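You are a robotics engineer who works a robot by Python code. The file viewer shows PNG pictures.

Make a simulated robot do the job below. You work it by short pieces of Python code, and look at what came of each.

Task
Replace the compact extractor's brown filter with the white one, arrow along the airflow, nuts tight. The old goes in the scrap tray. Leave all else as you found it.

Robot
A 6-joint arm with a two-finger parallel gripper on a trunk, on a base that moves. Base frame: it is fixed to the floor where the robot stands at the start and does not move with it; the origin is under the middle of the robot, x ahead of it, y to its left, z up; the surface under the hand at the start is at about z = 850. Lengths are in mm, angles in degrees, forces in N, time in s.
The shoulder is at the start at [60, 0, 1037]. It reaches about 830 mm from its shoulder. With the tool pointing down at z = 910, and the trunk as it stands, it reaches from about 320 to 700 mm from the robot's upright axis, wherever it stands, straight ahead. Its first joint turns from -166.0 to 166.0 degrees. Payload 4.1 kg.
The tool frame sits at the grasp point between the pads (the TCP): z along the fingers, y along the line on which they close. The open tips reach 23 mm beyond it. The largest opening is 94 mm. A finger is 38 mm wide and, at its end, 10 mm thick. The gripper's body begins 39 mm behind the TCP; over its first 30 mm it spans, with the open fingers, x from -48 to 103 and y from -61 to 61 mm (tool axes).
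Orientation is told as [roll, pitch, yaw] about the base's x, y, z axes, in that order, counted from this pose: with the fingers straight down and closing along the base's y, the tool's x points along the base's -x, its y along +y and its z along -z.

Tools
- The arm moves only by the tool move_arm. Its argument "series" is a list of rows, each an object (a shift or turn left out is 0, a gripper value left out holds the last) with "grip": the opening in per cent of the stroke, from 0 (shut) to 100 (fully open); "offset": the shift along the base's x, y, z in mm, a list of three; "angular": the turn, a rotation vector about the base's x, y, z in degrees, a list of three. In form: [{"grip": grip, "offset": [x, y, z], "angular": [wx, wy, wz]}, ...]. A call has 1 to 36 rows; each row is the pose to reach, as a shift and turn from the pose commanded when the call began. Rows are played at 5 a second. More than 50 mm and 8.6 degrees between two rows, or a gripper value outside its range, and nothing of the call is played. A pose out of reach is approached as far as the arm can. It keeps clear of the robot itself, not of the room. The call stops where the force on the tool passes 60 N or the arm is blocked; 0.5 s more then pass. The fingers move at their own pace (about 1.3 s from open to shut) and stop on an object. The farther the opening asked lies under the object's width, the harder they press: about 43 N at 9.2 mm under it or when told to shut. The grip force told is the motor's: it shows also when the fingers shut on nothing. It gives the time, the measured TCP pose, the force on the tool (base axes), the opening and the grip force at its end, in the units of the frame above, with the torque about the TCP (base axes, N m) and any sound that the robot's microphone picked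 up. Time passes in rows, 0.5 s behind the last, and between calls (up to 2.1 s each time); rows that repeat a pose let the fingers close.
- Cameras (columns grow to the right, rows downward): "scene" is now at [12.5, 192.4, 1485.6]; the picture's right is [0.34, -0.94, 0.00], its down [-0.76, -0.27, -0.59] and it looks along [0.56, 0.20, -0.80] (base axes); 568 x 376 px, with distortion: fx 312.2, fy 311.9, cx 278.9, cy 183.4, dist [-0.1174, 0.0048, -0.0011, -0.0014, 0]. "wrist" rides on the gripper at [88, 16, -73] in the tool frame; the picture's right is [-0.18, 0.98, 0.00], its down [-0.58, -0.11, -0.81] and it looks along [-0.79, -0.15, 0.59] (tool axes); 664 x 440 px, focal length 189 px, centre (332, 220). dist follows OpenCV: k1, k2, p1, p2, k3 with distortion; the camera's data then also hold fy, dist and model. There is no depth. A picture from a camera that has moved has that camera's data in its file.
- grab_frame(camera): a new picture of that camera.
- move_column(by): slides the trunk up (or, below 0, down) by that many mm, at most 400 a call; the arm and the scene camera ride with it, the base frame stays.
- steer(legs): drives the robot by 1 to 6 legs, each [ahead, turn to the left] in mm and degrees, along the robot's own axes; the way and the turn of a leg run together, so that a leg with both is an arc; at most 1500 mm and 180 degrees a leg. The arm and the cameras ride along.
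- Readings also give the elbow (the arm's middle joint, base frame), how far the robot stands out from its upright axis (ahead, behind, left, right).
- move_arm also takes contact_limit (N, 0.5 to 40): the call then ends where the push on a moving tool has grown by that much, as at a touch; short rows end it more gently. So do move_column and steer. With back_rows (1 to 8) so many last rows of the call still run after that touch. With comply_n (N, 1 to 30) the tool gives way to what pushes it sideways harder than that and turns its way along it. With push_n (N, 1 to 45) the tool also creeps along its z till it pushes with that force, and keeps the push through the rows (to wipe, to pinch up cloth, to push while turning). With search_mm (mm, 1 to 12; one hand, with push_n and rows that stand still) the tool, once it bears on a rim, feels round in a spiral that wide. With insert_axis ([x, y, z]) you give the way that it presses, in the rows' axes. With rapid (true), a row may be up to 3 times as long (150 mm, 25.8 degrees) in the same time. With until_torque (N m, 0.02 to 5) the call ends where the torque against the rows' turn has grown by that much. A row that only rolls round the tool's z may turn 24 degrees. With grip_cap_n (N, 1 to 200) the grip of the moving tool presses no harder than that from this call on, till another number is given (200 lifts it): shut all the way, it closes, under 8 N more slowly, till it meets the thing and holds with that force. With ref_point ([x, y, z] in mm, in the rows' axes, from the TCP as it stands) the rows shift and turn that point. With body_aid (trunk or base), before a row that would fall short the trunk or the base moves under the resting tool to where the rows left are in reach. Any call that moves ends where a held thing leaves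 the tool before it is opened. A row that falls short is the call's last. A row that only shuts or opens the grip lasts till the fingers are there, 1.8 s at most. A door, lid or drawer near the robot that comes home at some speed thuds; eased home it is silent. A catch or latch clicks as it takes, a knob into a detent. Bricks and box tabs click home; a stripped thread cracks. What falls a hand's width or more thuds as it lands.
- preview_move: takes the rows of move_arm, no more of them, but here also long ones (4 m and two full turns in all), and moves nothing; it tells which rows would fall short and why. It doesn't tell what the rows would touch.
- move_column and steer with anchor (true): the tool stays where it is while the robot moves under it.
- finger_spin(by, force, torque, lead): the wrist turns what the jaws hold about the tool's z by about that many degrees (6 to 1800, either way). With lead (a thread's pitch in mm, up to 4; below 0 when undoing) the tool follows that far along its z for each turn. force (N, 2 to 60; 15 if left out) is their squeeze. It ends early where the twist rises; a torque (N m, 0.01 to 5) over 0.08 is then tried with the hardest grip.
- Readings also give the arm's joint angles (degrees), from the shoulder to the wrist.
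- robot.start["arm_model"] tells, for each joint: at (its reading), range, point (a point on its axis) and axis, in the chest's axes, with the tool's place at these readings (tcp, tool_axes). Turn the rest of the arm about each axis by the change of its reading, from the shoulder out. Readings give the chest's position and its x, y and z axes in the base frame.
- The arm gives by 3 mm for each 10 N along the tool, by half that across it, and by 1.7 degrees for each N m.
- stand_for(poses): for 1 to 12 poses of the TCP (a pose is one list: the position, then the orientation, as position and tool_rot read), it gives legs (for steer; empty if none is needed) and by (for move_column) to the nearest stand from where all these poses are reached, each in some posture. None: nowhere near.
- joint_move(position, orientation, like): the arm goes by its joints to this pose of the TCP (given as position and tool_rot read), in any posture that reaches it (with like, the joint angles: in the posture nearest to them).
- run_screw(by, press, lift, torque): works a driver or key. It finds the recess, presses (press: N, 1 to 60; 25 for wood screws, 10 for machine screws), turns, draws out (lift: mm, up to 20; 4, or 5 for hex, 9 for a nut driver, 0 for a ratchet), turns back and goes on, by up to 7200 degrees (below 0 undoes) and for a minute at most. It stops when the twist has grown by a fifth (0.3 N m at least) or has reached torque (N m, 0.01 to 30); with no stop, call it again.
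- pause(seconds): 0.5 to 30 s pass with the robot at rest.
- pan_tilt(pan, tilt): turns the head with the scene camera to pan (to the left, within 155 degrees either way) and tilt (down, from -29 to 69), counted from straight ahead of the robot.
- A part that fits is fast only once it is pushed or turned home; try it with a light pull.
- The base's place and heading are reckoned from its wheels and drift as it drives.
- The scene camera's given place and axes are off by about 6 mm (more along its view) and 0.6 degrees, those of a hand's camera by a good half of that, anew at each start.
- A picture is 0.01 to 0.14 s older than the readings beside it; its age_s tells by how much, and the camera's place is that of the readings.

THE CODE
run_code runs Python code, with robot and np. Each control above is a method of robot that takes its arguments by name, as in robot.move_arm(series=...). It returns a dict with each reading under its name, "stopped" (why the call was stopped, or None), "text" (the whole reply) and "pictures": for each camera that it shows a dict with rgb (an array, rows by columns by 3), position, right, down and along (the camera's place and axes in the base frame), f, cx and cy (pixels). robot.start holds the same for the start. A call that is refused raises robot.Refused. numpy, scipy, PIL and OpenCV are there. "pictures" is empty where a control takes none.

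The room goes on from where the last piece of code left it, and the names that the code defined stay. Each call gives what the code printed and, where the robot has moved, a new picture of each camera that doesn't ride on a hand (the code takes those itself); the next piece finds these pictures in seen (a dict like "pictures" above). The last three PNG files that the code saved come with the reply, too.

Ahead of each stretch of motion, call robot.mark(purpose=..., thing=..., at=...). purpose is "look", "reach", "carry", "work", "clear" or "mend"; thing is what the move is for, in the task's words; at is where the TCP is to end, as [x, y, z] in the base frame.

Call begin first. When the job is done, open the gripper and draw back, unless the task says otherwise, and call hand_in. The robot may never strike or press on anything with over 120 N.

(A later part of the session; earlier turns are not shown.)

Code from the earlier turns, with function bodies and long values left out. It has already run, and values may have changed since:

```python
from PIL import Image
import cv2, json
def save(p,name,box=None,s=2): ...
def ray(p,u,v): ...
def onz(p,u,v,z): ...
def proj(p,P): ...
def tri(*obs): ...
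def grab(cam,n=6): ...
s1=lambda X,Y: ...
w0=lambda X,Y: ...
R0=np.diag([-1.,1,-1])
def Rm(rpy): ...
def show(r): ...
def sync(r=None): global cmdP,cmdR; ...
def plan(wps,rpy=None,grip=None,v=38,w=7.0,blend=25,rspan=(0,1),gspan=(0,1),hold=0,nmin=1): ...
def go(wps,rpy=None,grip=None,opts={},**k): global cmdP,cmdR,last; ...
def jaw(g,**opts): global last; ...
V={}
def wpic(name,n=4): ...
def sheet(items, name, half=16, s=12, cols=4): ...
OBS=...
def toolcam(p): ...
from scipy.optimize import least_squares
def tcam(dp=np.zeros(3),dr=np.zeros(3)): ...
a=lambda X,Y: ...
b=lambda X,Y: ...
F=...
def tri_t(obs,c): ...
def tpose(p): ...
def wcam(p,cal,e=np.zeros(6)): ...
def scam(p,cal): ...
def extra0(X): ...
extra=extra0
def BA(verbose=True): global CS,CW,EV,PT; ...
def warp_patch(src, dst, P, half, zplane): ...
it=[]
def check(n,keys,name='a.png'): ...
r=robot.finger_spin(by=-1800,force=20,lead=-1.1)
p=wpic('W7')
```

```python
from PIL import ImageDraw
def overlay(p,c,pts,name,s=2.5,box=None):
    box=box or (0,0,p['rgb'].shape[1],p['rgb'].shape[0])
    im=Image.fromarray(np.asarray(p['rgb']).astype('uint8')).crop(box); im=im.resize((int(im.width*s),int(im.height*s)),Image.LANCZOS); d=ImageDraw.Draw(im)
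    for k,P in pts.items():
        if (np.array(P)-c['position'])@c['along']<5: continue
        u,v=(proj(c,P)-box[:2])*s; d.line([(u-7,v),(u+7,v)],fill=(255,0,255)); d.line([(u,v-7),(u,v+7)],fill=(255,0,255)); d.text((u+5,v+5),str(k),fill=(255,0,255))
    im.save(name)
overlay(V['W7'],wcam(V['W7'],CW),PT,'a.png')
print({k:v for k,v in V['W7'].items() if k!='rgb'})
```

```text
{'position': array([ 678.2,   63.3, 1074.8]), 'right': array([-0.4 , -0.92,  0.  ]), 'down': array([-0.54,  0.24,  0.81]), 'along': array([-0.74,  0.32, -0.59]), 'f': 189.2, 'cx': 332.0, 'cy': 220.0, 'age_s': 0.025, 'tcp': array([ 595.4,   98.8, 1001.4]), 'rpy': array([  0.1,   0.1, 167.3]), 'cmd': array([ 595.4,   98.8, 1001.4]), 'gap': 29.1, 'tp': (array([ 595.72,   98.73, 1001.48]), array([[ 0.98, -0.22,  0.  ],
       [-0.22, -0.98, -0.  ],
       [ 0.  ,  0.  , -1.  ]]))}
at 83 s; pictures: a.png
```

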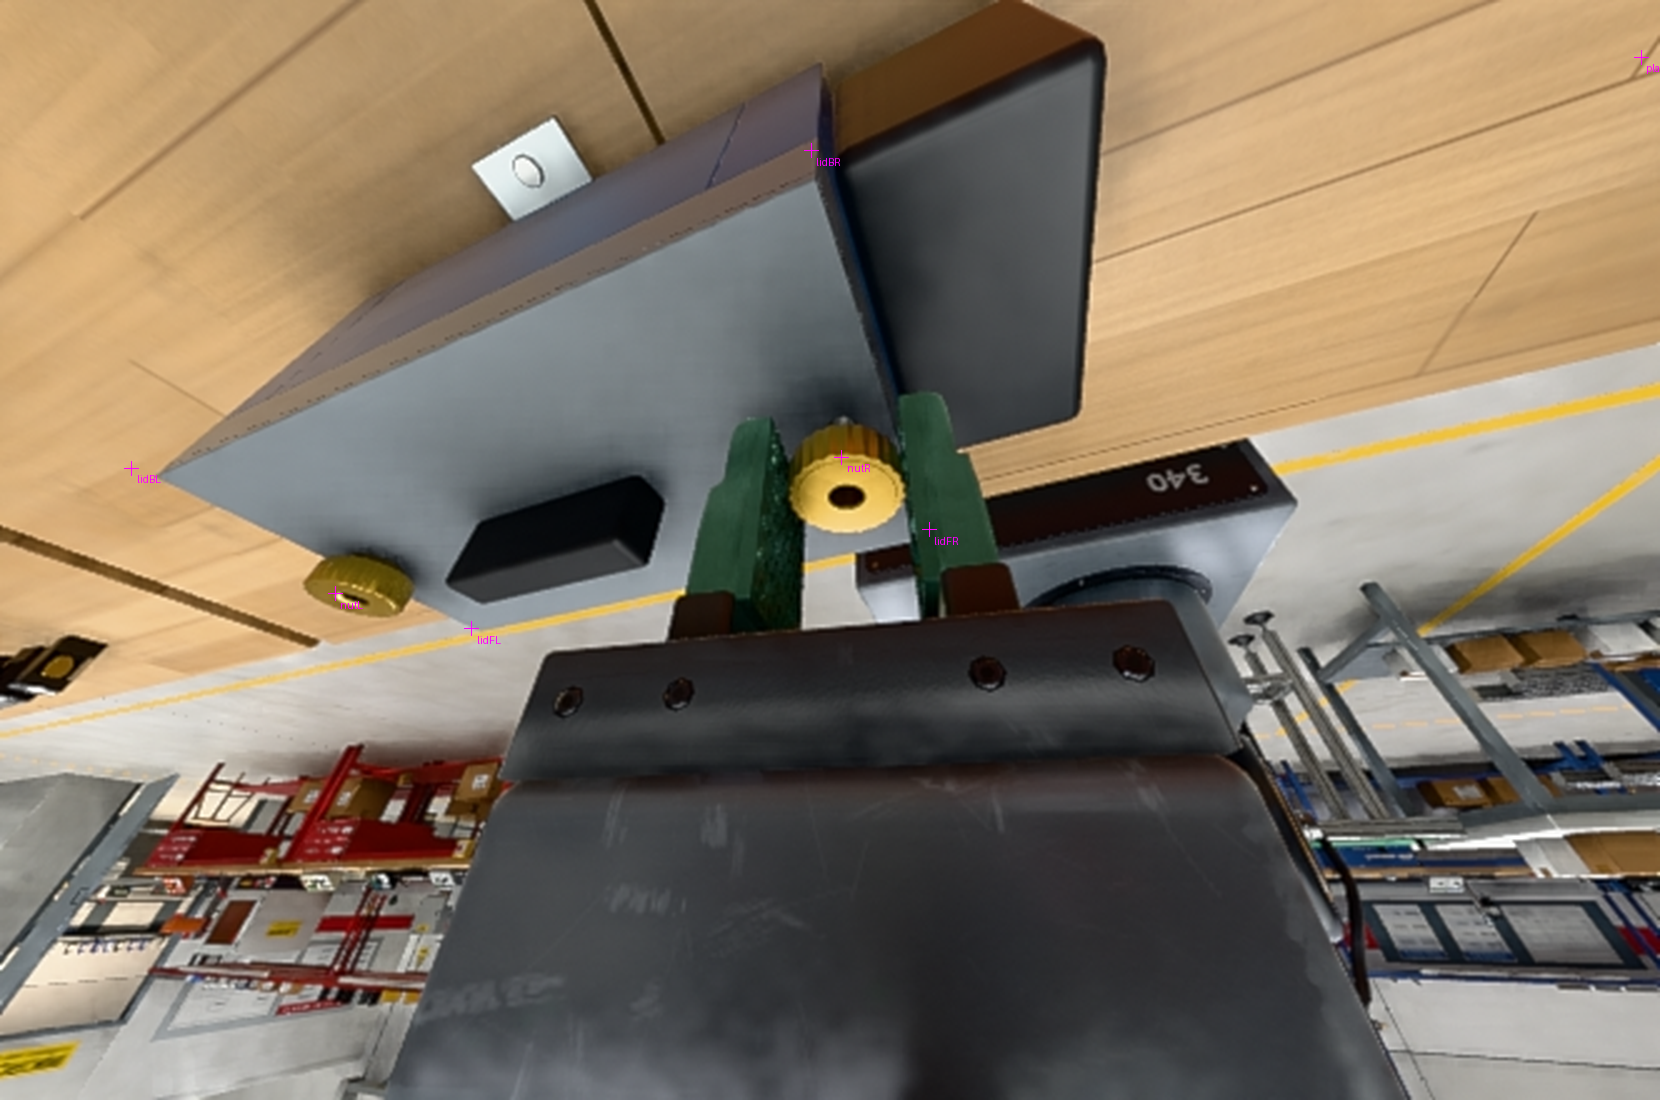

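```python
OBS['lidBR'].update({'W7':(817/2.5,180/2.5),'W4':(333.1,230.9),'W5':(333.0,228.0),'W6':(332.5,223.9)})
OBS['lidBL'].update({'W7':(158/2.5,475/2.5)})
OBS['lidFL'].update({'W7':(476/2.5,629/2.5)})
OBS['lidFR'].update({'W4':(286.8,90.3),'W5':(287.9,90.3),'W6':(290.1,85.8)})
OBS['nutL'].update({'W7':(352/2.5,598/2.5)})
OBS['nutR'].update({'W4':(338.6,200.4)})
OBS['plankT'].update({'W7':(652.6,31.3),'W4':(84.0,114.0),'W5':(87.0,114.6),'W6':(87.6,110.4)})
import inspect
def BA(verbose=True):
    global CW,CS,PT,EV,PAD,EE
    names=list(OBS); views=sorted({n for o in OBS.values() for n in o})
    def cam(n,x):
        e=x[16+6*views.index(n):][:6]
        return wcam(V[n],x[:6],e) if n[0]=='W' else scam(V[n],x[6:12]+e)
    X0=[PT[k] if k in PT else tri(*[(V[n],*uv) for n,uv in OBS[k].items()])[0] for k in names]
    x0=np.r_[CW,CS,18,18,-27,23,np.zeros(6*len(views)),np.ravel(X0)]; o=16+6*len(views)
    def res(x,pr=False):
        X=dict(zip(names,x[o:].reshape(-1,3))); C={n:cam(n,x) for n in views}; r=[]
        for k in names:
            for n,uv in OBS[k].items():
                d=proj(C[n],X[k])-uv; r+=list(d/.4)
                if pr and np.abs(d).max()>.8: print('  res',k,n,d)
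        c=tcam(x[:3],x[3:6])
        for k,(px,pz) in dict(tipnear=(x[12],x[15]),tipfar=(-x[12],x[15]),topnear=(x[13],x[14])).items():
            for y,uv in F[k]:
                d=proj(c,[px,y,pz])-uv; r+=list(d/.7)
                if pr and np.abs(d).max()>.8: print('  res',k,y,d)
        r+=[(x[15]-22)/2.5,(x[12]-x[13])/.5]
        r+=list(x[:3]/3)+list(x[3:6]/.35)+list(x[6:9]/6)+list(x[9:12]/.6)
        e=x[16:o].reshape(-1,6); r+=list((e/[.5,.5,.5,.15,.15,.15]).ravel())
        return np.array(r+extra(X))
    s=least_squares(res,x0,loss='soft_l1',f_scale=2,max_nfev=25); x=s.x; res(x,verbose)
    CW,CS,PAD=x[:6],x[6:12],x[12:16]; PT=dict(zip(names,x[o:].reshape(-1,3))); EV={n:cam(n,x) for n in views}; EE=dict(zip(views,x[16:o].reshape(-1,6)))
    if verbose:
        print('CW',CW,'CS',CS,'pad',x[12:16],'cost',s.cost)
        for k in names: print(k,PT[k])
        for n in views: print(n,EE[n],V[n]['tp'][0]+EE[n][:3] if n[0]=='W' else '')
BA()
sheet([(k,V['W7'],*o['W7']) for k,o in OBS.items() if 'W7' in o],'a.png',half=10,s=15,cols=5)
```

```text
res lidFR W2 [0.07 0.97]
  res lidFL W7 [1.35 0.58]
  res fTL W1 [0.82 0.58]
  res fTL S3 [ 1.15 -0.21]
  res tipnear -24.3 [1.02 0.  ]
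  res tipnear 24.3 [-0.86 -0.01]
  res tipfar -24.3 [0.64 0.95]
CW [-0.91 -4.09  1.15  0.01  0.29  0.23] CS [-1.38 -3.24 -2.98 -0.44 -0.06 -0.49] pad [ 18.17  18.3  -29.12  21.93] cost 47.28883447007411
nutR [596.51  98.99 982.24]
nutL [609.46 295.19 982.28]
lidBR [652.34  81.54 965.98]
lidBL [666.71 305.95 965.94]
lidFR [538.61  88.7  965.94]
lidFL [553.12 313.12 965.92]
plankT [ 539.77 -167.65  849.06]
fTL [ 535.02 -208.77  948.41]
fBL [ 556.2  -226.38  948.42]
ftip [ 525.4  -264.14  948.42]
fbotR [ 473.58 -289.41  849.15]
plankT2 [ 658.75 -173.81  849.05]
cardN [925.65 525.78 962.68]
cardN2 [879.19 330.91 911.57]
S3 [-0.01 -0.02 -0.02 -0.03 -0.   -0.03] 
W1 [0.03 0.45 0.08 0.01 0.09 0.22] [ 557.01 -161.39 1129.5 ]
W2 [ 0.44 -0.08 -0.32  0.03  0.05 -0.07] [ 569.69   94.96 1084.96]
W3 [-0.91  0.29  0.14  0.05 -0.01 -0.1 ] [ 596.97   98.6  1014.  ]
W4 [-0.    0.09 -0.05 -0.04 -0.04  0.01] [597.64  99.02 989.41]
W5 [-0.8  -0.   -0.62  0.08 -0.01 -0.  ] [596.46  99.37 993.24]
W6 [ 0.26 -0.45  0.19  0.05 -0.02 -0.02] [596.55  99.28 997.32]
W7 [ 0.78 -0.32  0.5   0.24 -0.09 -0.01] [ 596.49   98.41 1001.98]
at 83 s; pictures: a.png
```

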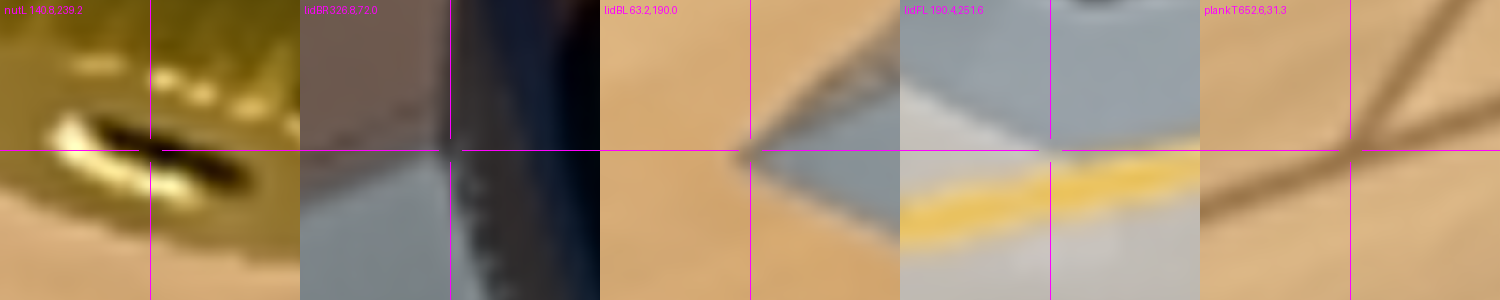

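```python
def intool(u,v,x=None,z=None):
    o,d=ray(tcam(CW[:3],CW[3:]),u,v); return o+d*((x-o[0])/d[0] if x is not None else (z-o[2])/d[2])
print(intool(240+790/8,120+630/8,x=0))
cmdP=np.array([596.3,98.7,1001.7]); cmdR=Rm([0,0,167.0])
robot.mark(purpose='carry',thing='right nut',at=[590,-55,875])
go([[596.3,98.7,1045],[590,-55,1030],[590,-55,882]],rpy=[0,0,85],rspan=(.05,.95),blend=28,w=8)
r=go([[590,-55,871]],v=2.5,opts=dict(contact_limit=2.5))
p=wpic('W8'); save(p,'b.png',box=(240,120,440,270),s=6)
```

```text
[ 0.   -0.11  9.78]
t 85.6 pos [589.0, -54.1, 882.1] rot [0.1, 0.2, 85.4] F [-0.4, -0.6, -1.2] T [-0.02, 0.01, -0.01] gap 29.2 gf 41.8 stopped None
    joint angles: [4.3, 19.2, 0.0, 127.1, -0.4, 33.8, -92.6]
    joints allow a turn about the tool's z of: [260.0, -80.0]
    cmd [590. -55. 882.] meas-cmd [-1.   0.9  0.1]
t 87.3 pos [589.8, -54.4, 875.4] rot [0.1, 0.2, 85.5] F [0.4, 0.2, 0.2] T [0.0, 0.0, 0.0] gap 29.2 gf 41.3 stopped stopped in row 6: the force on the tool changed by as much as was asked; the commanded pose now lies on the row's line, as far along as the tool got
    joint angles: [4.3, 20.2, 0.0, 127.2, -0.4, 32.7, -92.6]
    joints allow a turn about the tool's z of: [260.0, -80.0]
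    stopped in row 6: the force on the tool changed by as much as was asked; the commanded pose now lies on the row's line, as far along as the tool got
    cmd [589.8 -54.4 875.4] meas-cmd [0. 0. 0.]
at 87 s; pictures: scene, b.png
```

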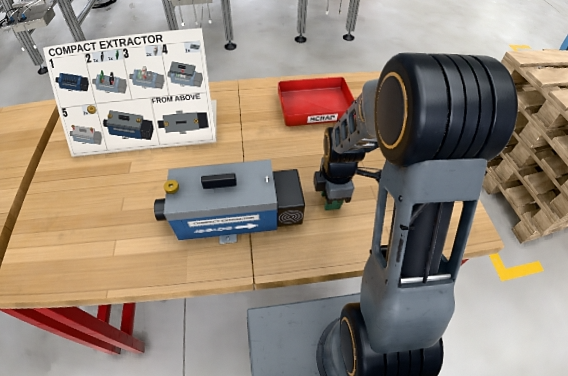

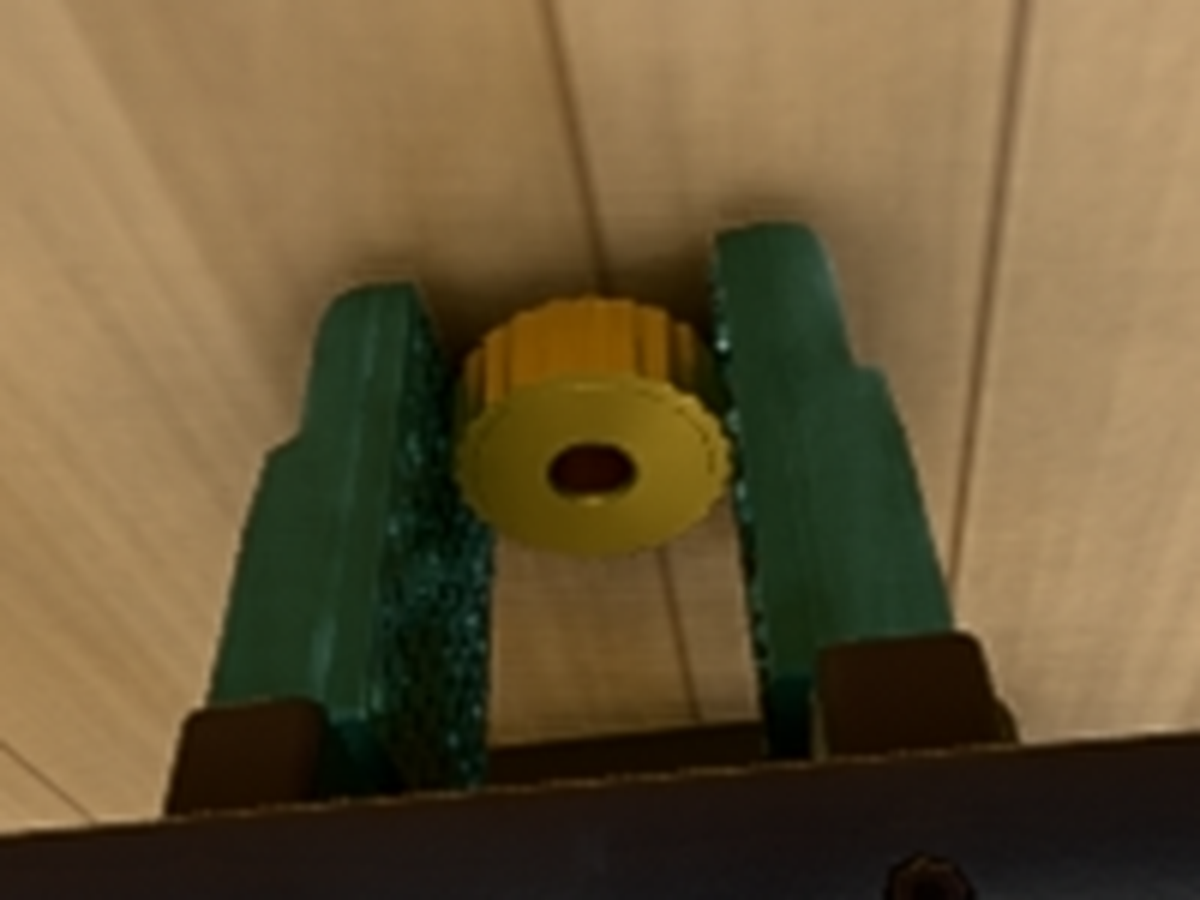

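```python
cmdP=np.array([590,-55,875.3]); cmdR=Rm([0,0,85]); parkR=cmdP.copy()
robot.mark(purpose='clear',thing='right nut',at=[590,-55,920])
jaw(50)
p=wpic('W9'); save(p,'a.png',box=(240,120,440,270),s=5)
nL=PT['nutL'].copy()
robot.mark(purpose='reach',thing='left nut',at=[609.5,295.2,991.5])
go([[590,-55,1050],[nL[0],nL[1],1060],[nL[0],nL[1],1013]],rpy=[0,0,-3.3],rspan=(.05,.95),blend=60,v=42,w=8)
p=wpic('W10'); overlay(p,wcam(p,CW),PT,'b.png'); check('W10',('lidFL','lidBL','lidBR','lidFR','nutL'),'c.png')
```

```text
t 88.0 pos [589.8, -54.3, 875.3] rot [0.1, 0.2, 85.5] F [-0.5, -0.4, -0.4] T [-0.03, 0.02, 0.0] gap 46.8 gf 0.0 stopped None
    mean force: [-0.04, 0.12, 0.25]
    joint angles: [4.3, 20.2, 0.0, 127.2, -0.4, 32.7, -92.6]
    joints allow a turn about the tool's z of: [260.0, -80.0]
t 91.6 pos [609.6, 298.4, 1013.2] rot [-0.1, 0.2, -3.0] F [0.0, -0.8, 0.7] T [0.01, 0.0, 0.0] gap 46.8 gf 0.1 stopped None
    joint angles: [-42.6, 24.3, 0.0, 91.9, 0.1, 64.1, 42.4]
    joints allow a turn about the tool's z of: [130.0, -210.0]
    cmd [ 609.46  295.19 1013.  ] meas-cmd [0.14 3.21 0.2 ]
W10 [ 610.09  297.21 1013.29]
at 92 s; pictures: scene, a.png, b.png, c.png
```

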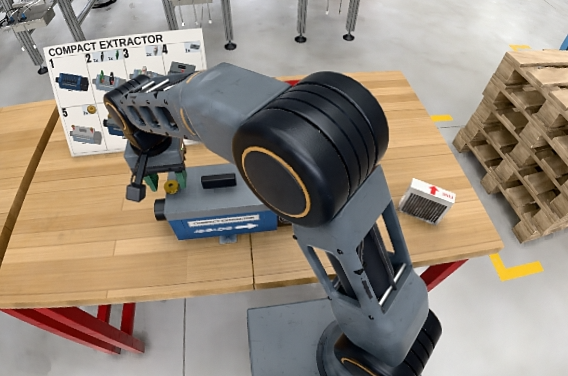

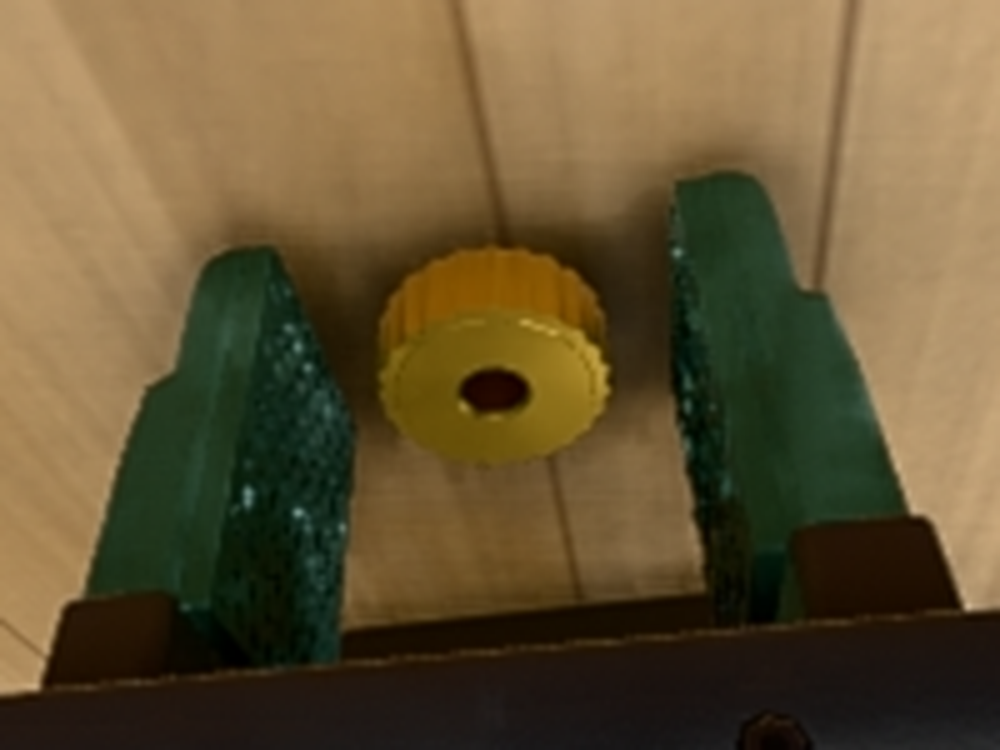

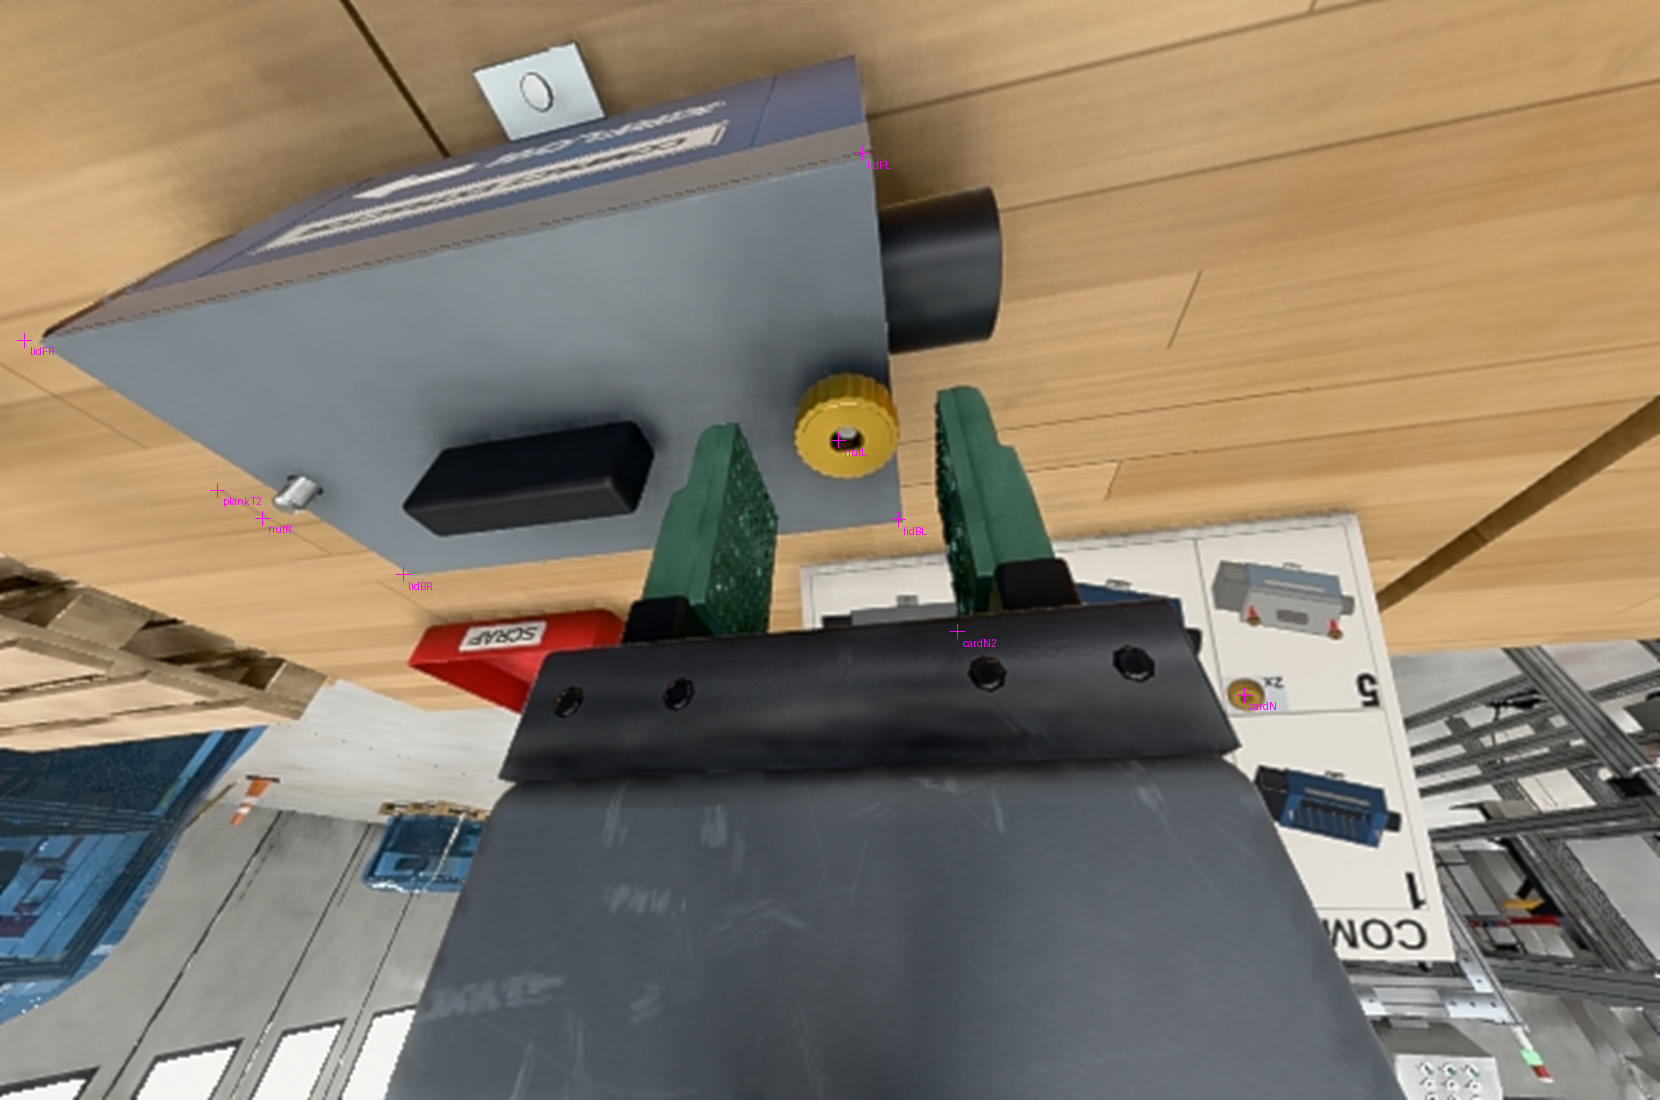

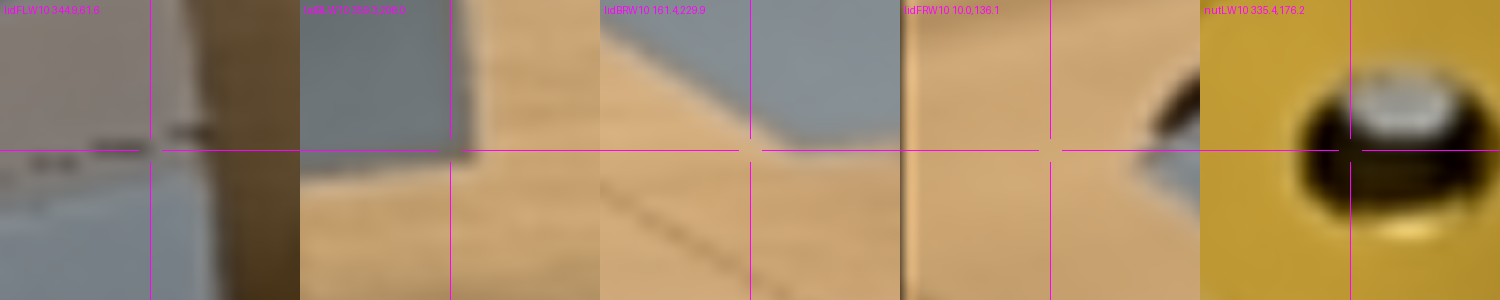

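```python
q=intool(338.6,176.3,z=1013.1-982.3); print(q)
d=cmdR.apply(R0@np.array([q[0],q[1],0])); print(d)
tgt=np.r_[(cmdP+d)[:2],991.3]
go([tgt],grip=42,v=12)
p=wpic('W11'); save(p,'a.png',box=(240,120,440,270),s=6)
robot.mark(purpose='work',thing='left nut',at=[float(tgt[0]),float(tgt[1]),1001])
r=robot.finger_spin(by=-1800,force=20,torque=1.0,lead=-1.25); last=r; show(r)
cL=tgt.copy(); sync(); p=wpic('W12'); save(p,'b.png',box=(240,120,440,270),s=8); overlay(p,wcam(p,CW),PT,'c.png')
```

```text
[ 0.15  0.24 30.8 ]
[-0.14  0.24  0.  ]
t 92.4 pos [608.4, 297.4, 992.4] rot [-0.1, 0.2, -2.8] F [0.0, 1.2, -0.3] T [0.01, 0.02, -0.01] gap 39.9 gf 0.1 stopped None
    joint angles: [-42.7, 25.7, 0.0, 93.5, 0.1, 61.1, 42.4]
    joints allow a turn about the tool's z of: [130.0, -210.0]
    cmd [609.33 295.44 991.3 ] meas-cmd [-0.93  1.96  1.1 ]
t 147.9 pos [607.2, 297.7, 1000.2] rot [0.8, 0.3, -172.5] F [0.8, -1.4, -0.3] T [-0.01, -0.02, 0.02] gap 29.4 gf 20.9 stopped it has come off its thread and is still held
    joint angles: [-43.1, 25.1, 0.0, 92.8, -1.0, 62.4, -147.1]
    fingers rolled: -1450.0
    strokes: 9
    stopped: it has come off its thread and is still held
at 148 s; pictures: scene, a.png, b.png, c.png
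```

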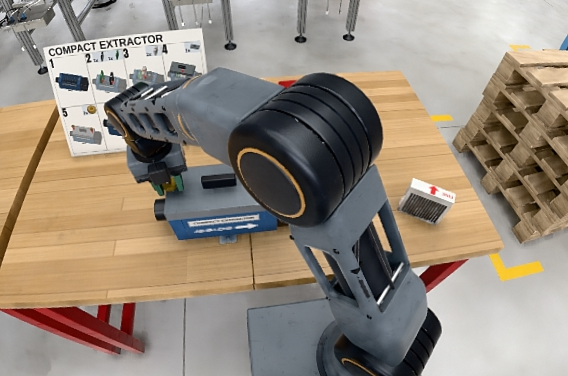

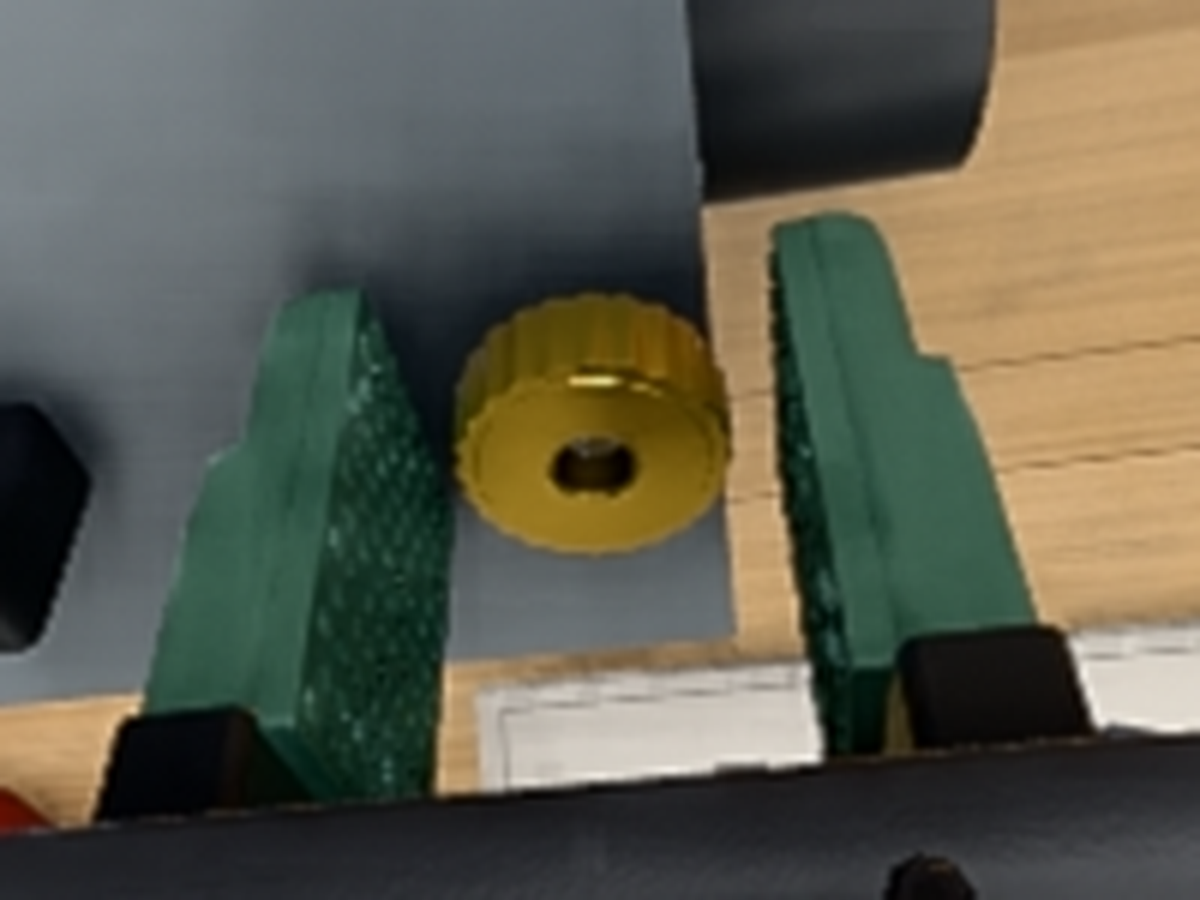

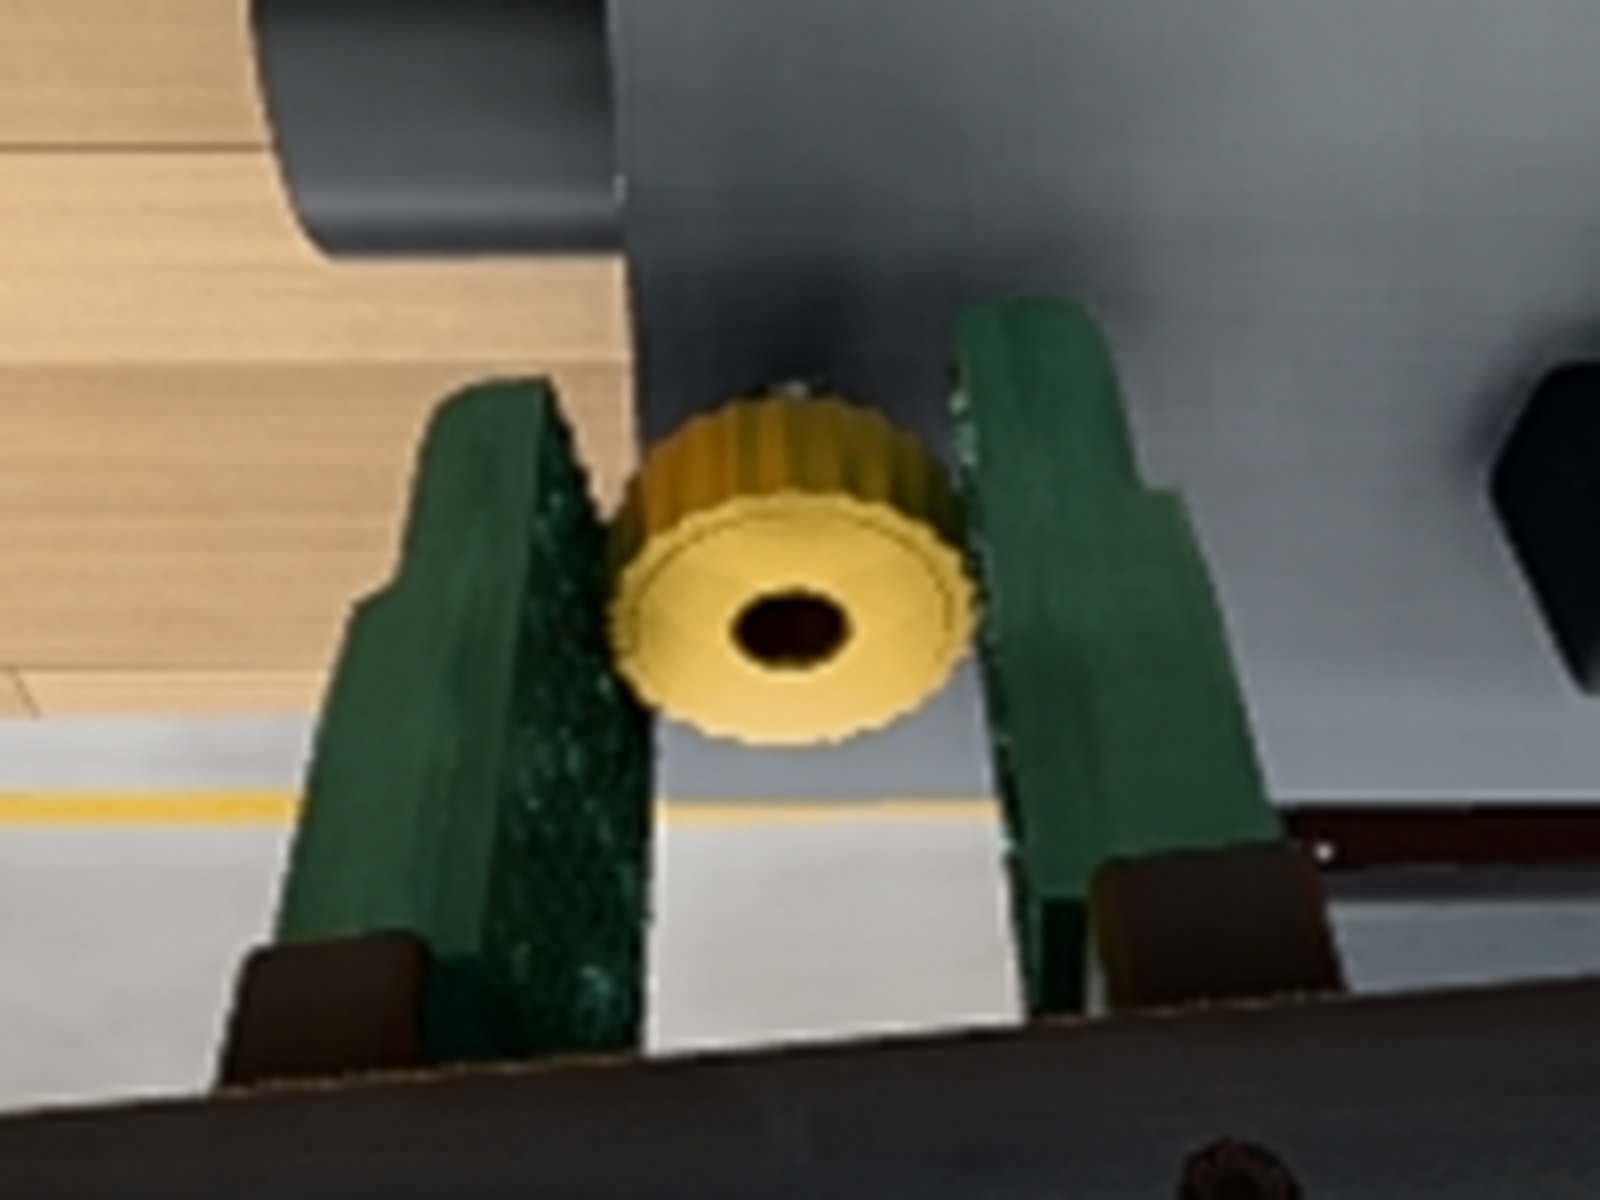

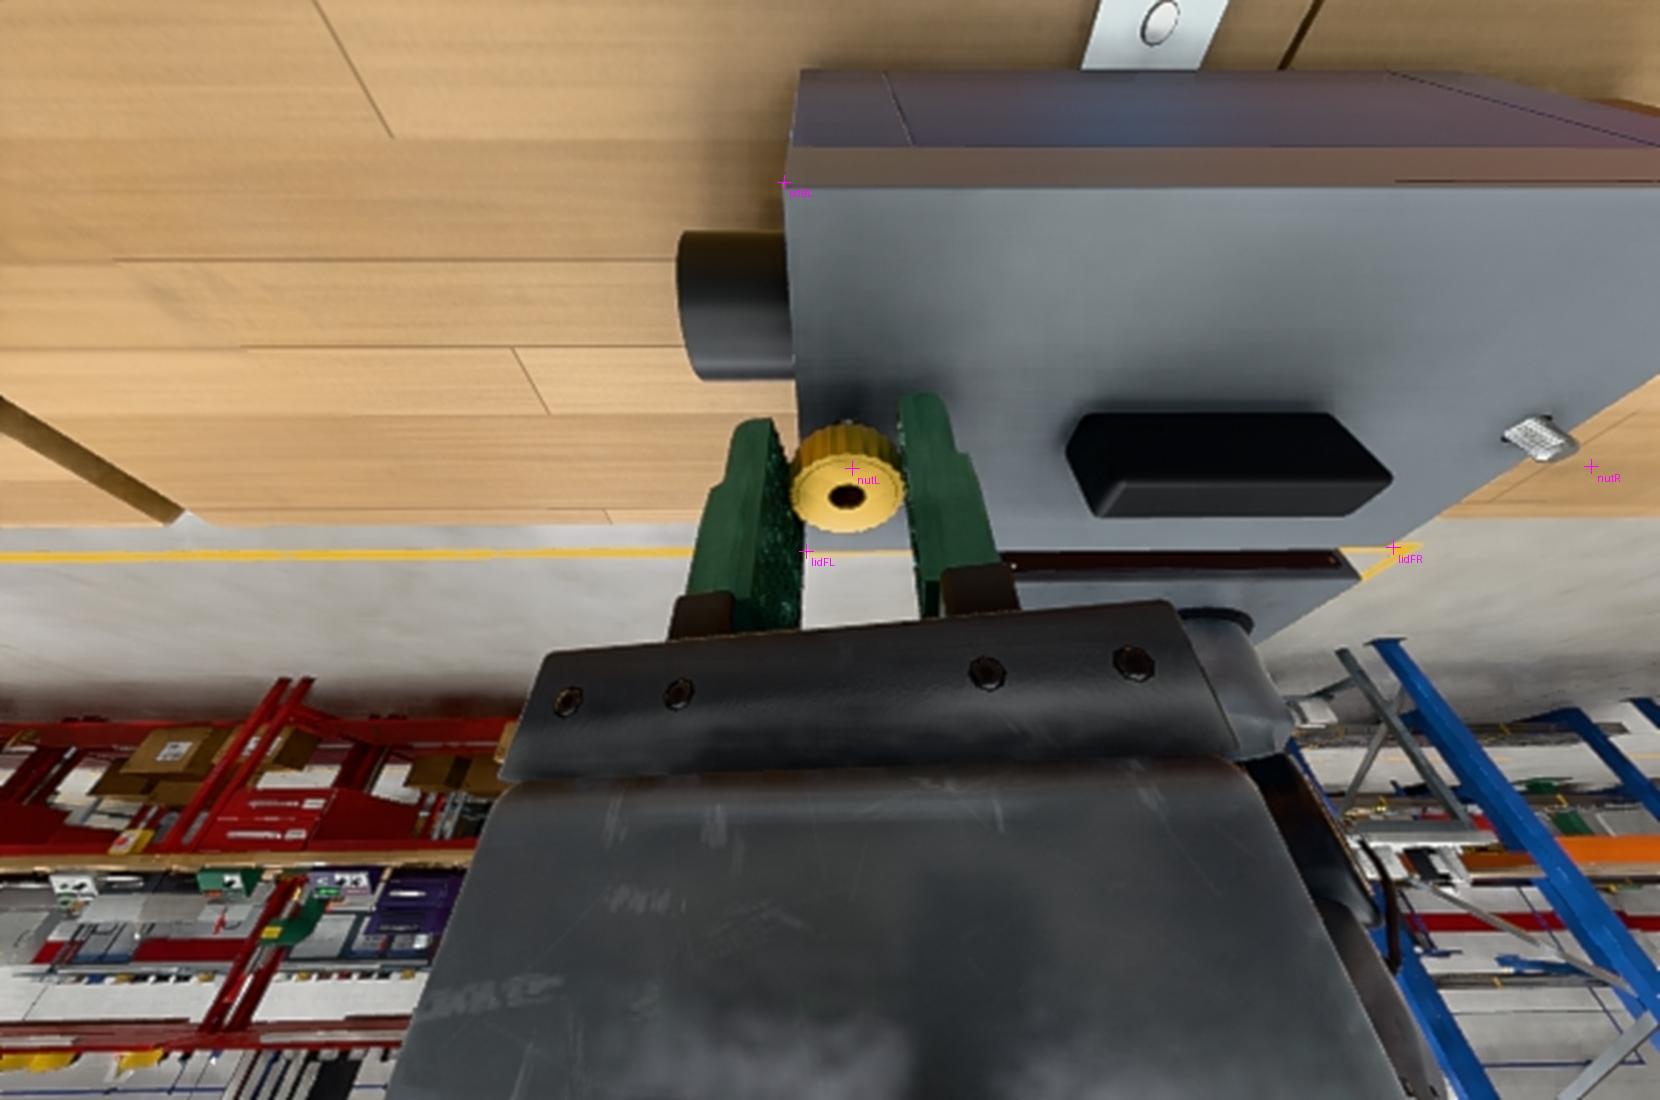

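```python
cmdP=np.array([608.6,295.6,999.8]); cmdR=Rm([0.8,0.2,187.1])
robot.mark(purpose='carry',thing='left nut',at=[560,450,875])
go([[608.6,295.6,1040],[560,450,1015],[560,450,881]],rpy=[0,0,140],rspan=(.05,.95),blend=26,w=8)
r=go([[560,450,871]],v=2.5,opts=dict(contact_limit=2.5))
p=wpic('W13'); save(p,'b.png',box=(240,120,440,270),s=5)
# handle
sheet([('h',V['W10'],612/2.5,486/2.5),('h',V['W10'],404/2.5,508/2.5),('h',V['W10'],437/2.5,537/2.5),('h',V['W10'],634/2.5,513/2.5),('h',V['W3'],1120/2.5,412/2.5),('h',V['W3'],1455/2.5,361/2.5),('h',V['W3'],1405/2.5,415/2.5),('h',V['W3'],1103/2.5,453/2.5)],'a.png',half=12,s=12)
print(tri((EV['W3'],1120/2.5,412/2.5),(EV['W7'],648/2.5,565/2.5)),tri((EV['W3'],1455/2.5,361/2.5),(EV['W7'],480/2.5,605/2.5)),tri((EV['W3'],1405/2.5,415/2.5),(EV['W7'],445/2.5,582/2.5)),tri((EV['W3'],1103/2.5,453/2.5),(EV['W7'],619/2.5,539/2.5)))
```

```text
t 150.5 pos [560.0, 452.0, 883.3] rot [0.2, 0.0, 140.5] F [0.3, -0.6, -1.2] T [0.02, 0.01, -0.01] gap 28.9 gf 41.8 stopped None
    joint angles: [-58.3, 49.0, 0.0, 74.0, 0.1, 57.2, -85.3]
    joints allow a turn about the tool's z of: [250.0, -80.0]
    cmd [560. 450. 881.] meas-cmd [0.  2.  2.3]
t 152.4 pos [560.3, 451.1, 876.6] rot [0.2, 0.0, 140.5] F [0.3, 0.2, 0.1] T [0.02, 0.01, -0.01] gap 28.9 gf 41.9 stopped stopped in row 7: the force on the tool changed by as much as was asked; the commanded pose now lies on the row's line, as far along as the tool got
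    joint angles: [-58.3, 49.5, 0.0, 74.4, 0.1, 56.2, -85.4]
    joints allow a turn about the tool's z of: [250.0, -80.0]
    stopped in row 7: the force on the tool changed by as much as was asked; the commanded pose now lies on the row's line, as far along as the tool got
    cmd [560.3 451.1 876.6] meas-cmd [0. 0. 0.]
(array([594.3, 163.8, 994. ]), [0.5, 0.5]) (array([598.3, 230.8, 993.7]), [0.5, 0.5]) (array([611.8, 229.3, 993.6]), [0.2, 0.2]) (array([607.2, 162.8, 993.7]), [0.4, 0.4])
at 152 s; pictures: scene, b.png, a.png
```

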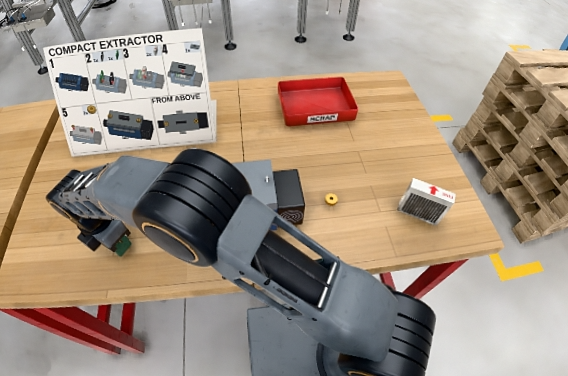

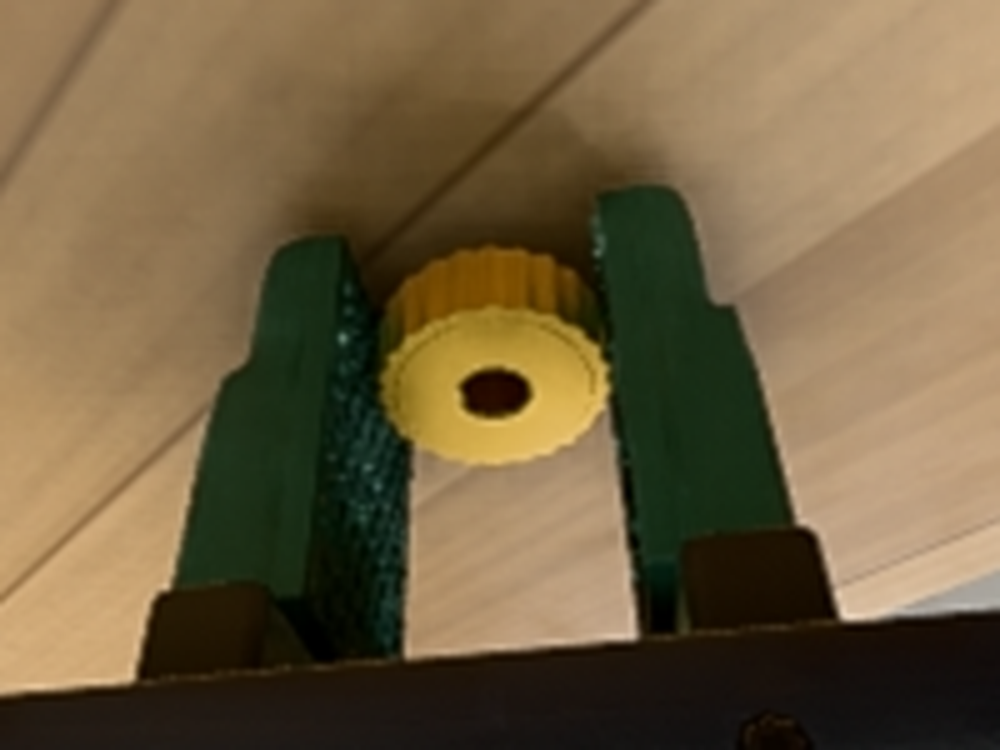

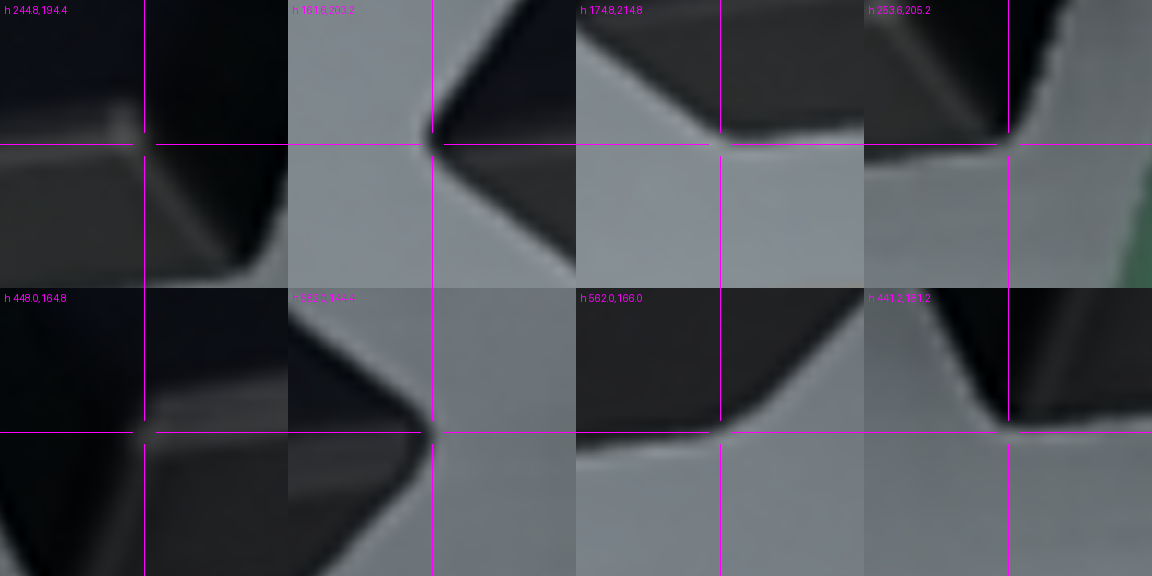

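```python
cmdP=np.array([560,450,875.3]); cmdR=Rm([0,0,140.2]); parkL=cmdP.copy()
robot.mark(purpose='clear',thing='left nut',at=[560,450,920])
jaw(50)
H=np.array([602.9,197.1,992.]); YAW=-3.72
robot.mark(purpose='reach',thing='cover',at=H.tolist())
go([[560,450,1050],[H[0],H[1],1062],[H[0],H[1],1024]],rpy=[0,0,90+YAW],rspan=(.2,.95),blend=60,v=42,w=8,grip=36,gspan=(.3,1))
p=wpic('W14')
PX=dict(PT); PX.update(h1=[594.3,163.8,993.8],h2=[598.3,230.8,993.8],h3=[611.8,229.3,993.8],h4=[607.2,162.8,993.8])
def ccam(p):
    q=dict(p); q['tp']=(cmdP.copy(),cmdR.as_matrix()@R0); return wcam(q,CW)
overlay(p,ccam(p),PX,'b.png'); overlay(p,ccam(p),PX,'c.png',s=7,box=(240,100,440,270))
```

```text
t 153.1 pos [560.3, 451.3, 876.4] rot [0.2, 0.0, 140.5] F [-0.2, -0.2, -0.4] T [0.0, 0.01, 0.02] gap 47.1 gf 0.1 stopped None
    mean force: [0.03, -0.09, 0.22]
    joint angles: [-58.3, 49.6, 0.0, 74.4, 0.0, 56.3, -85.4]
    joints allow a turn about the tool's z of: [250.0, -80.0]
t 156.2 pos [602.4, 198.2, 1023.8] rot [-0.1, 0.1, 86.5] F [0.8, 0.4, -0.3] T [0.02, 0.02, -0.02] gap 33.9 gf 0.0 stopped None
    joint angles: [-32.9, 13.0, 0.0, 105.9, -0.1, 61.2, -56.8]
    joints allow a turn about the tool's z of: [230.0, -110.0]
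    cmd [ 602.9  197.1 1024. ] meas-cmd [-0.5  1.1 -0.2]
at 156 s; pictures: scene, b.png, c.png
```

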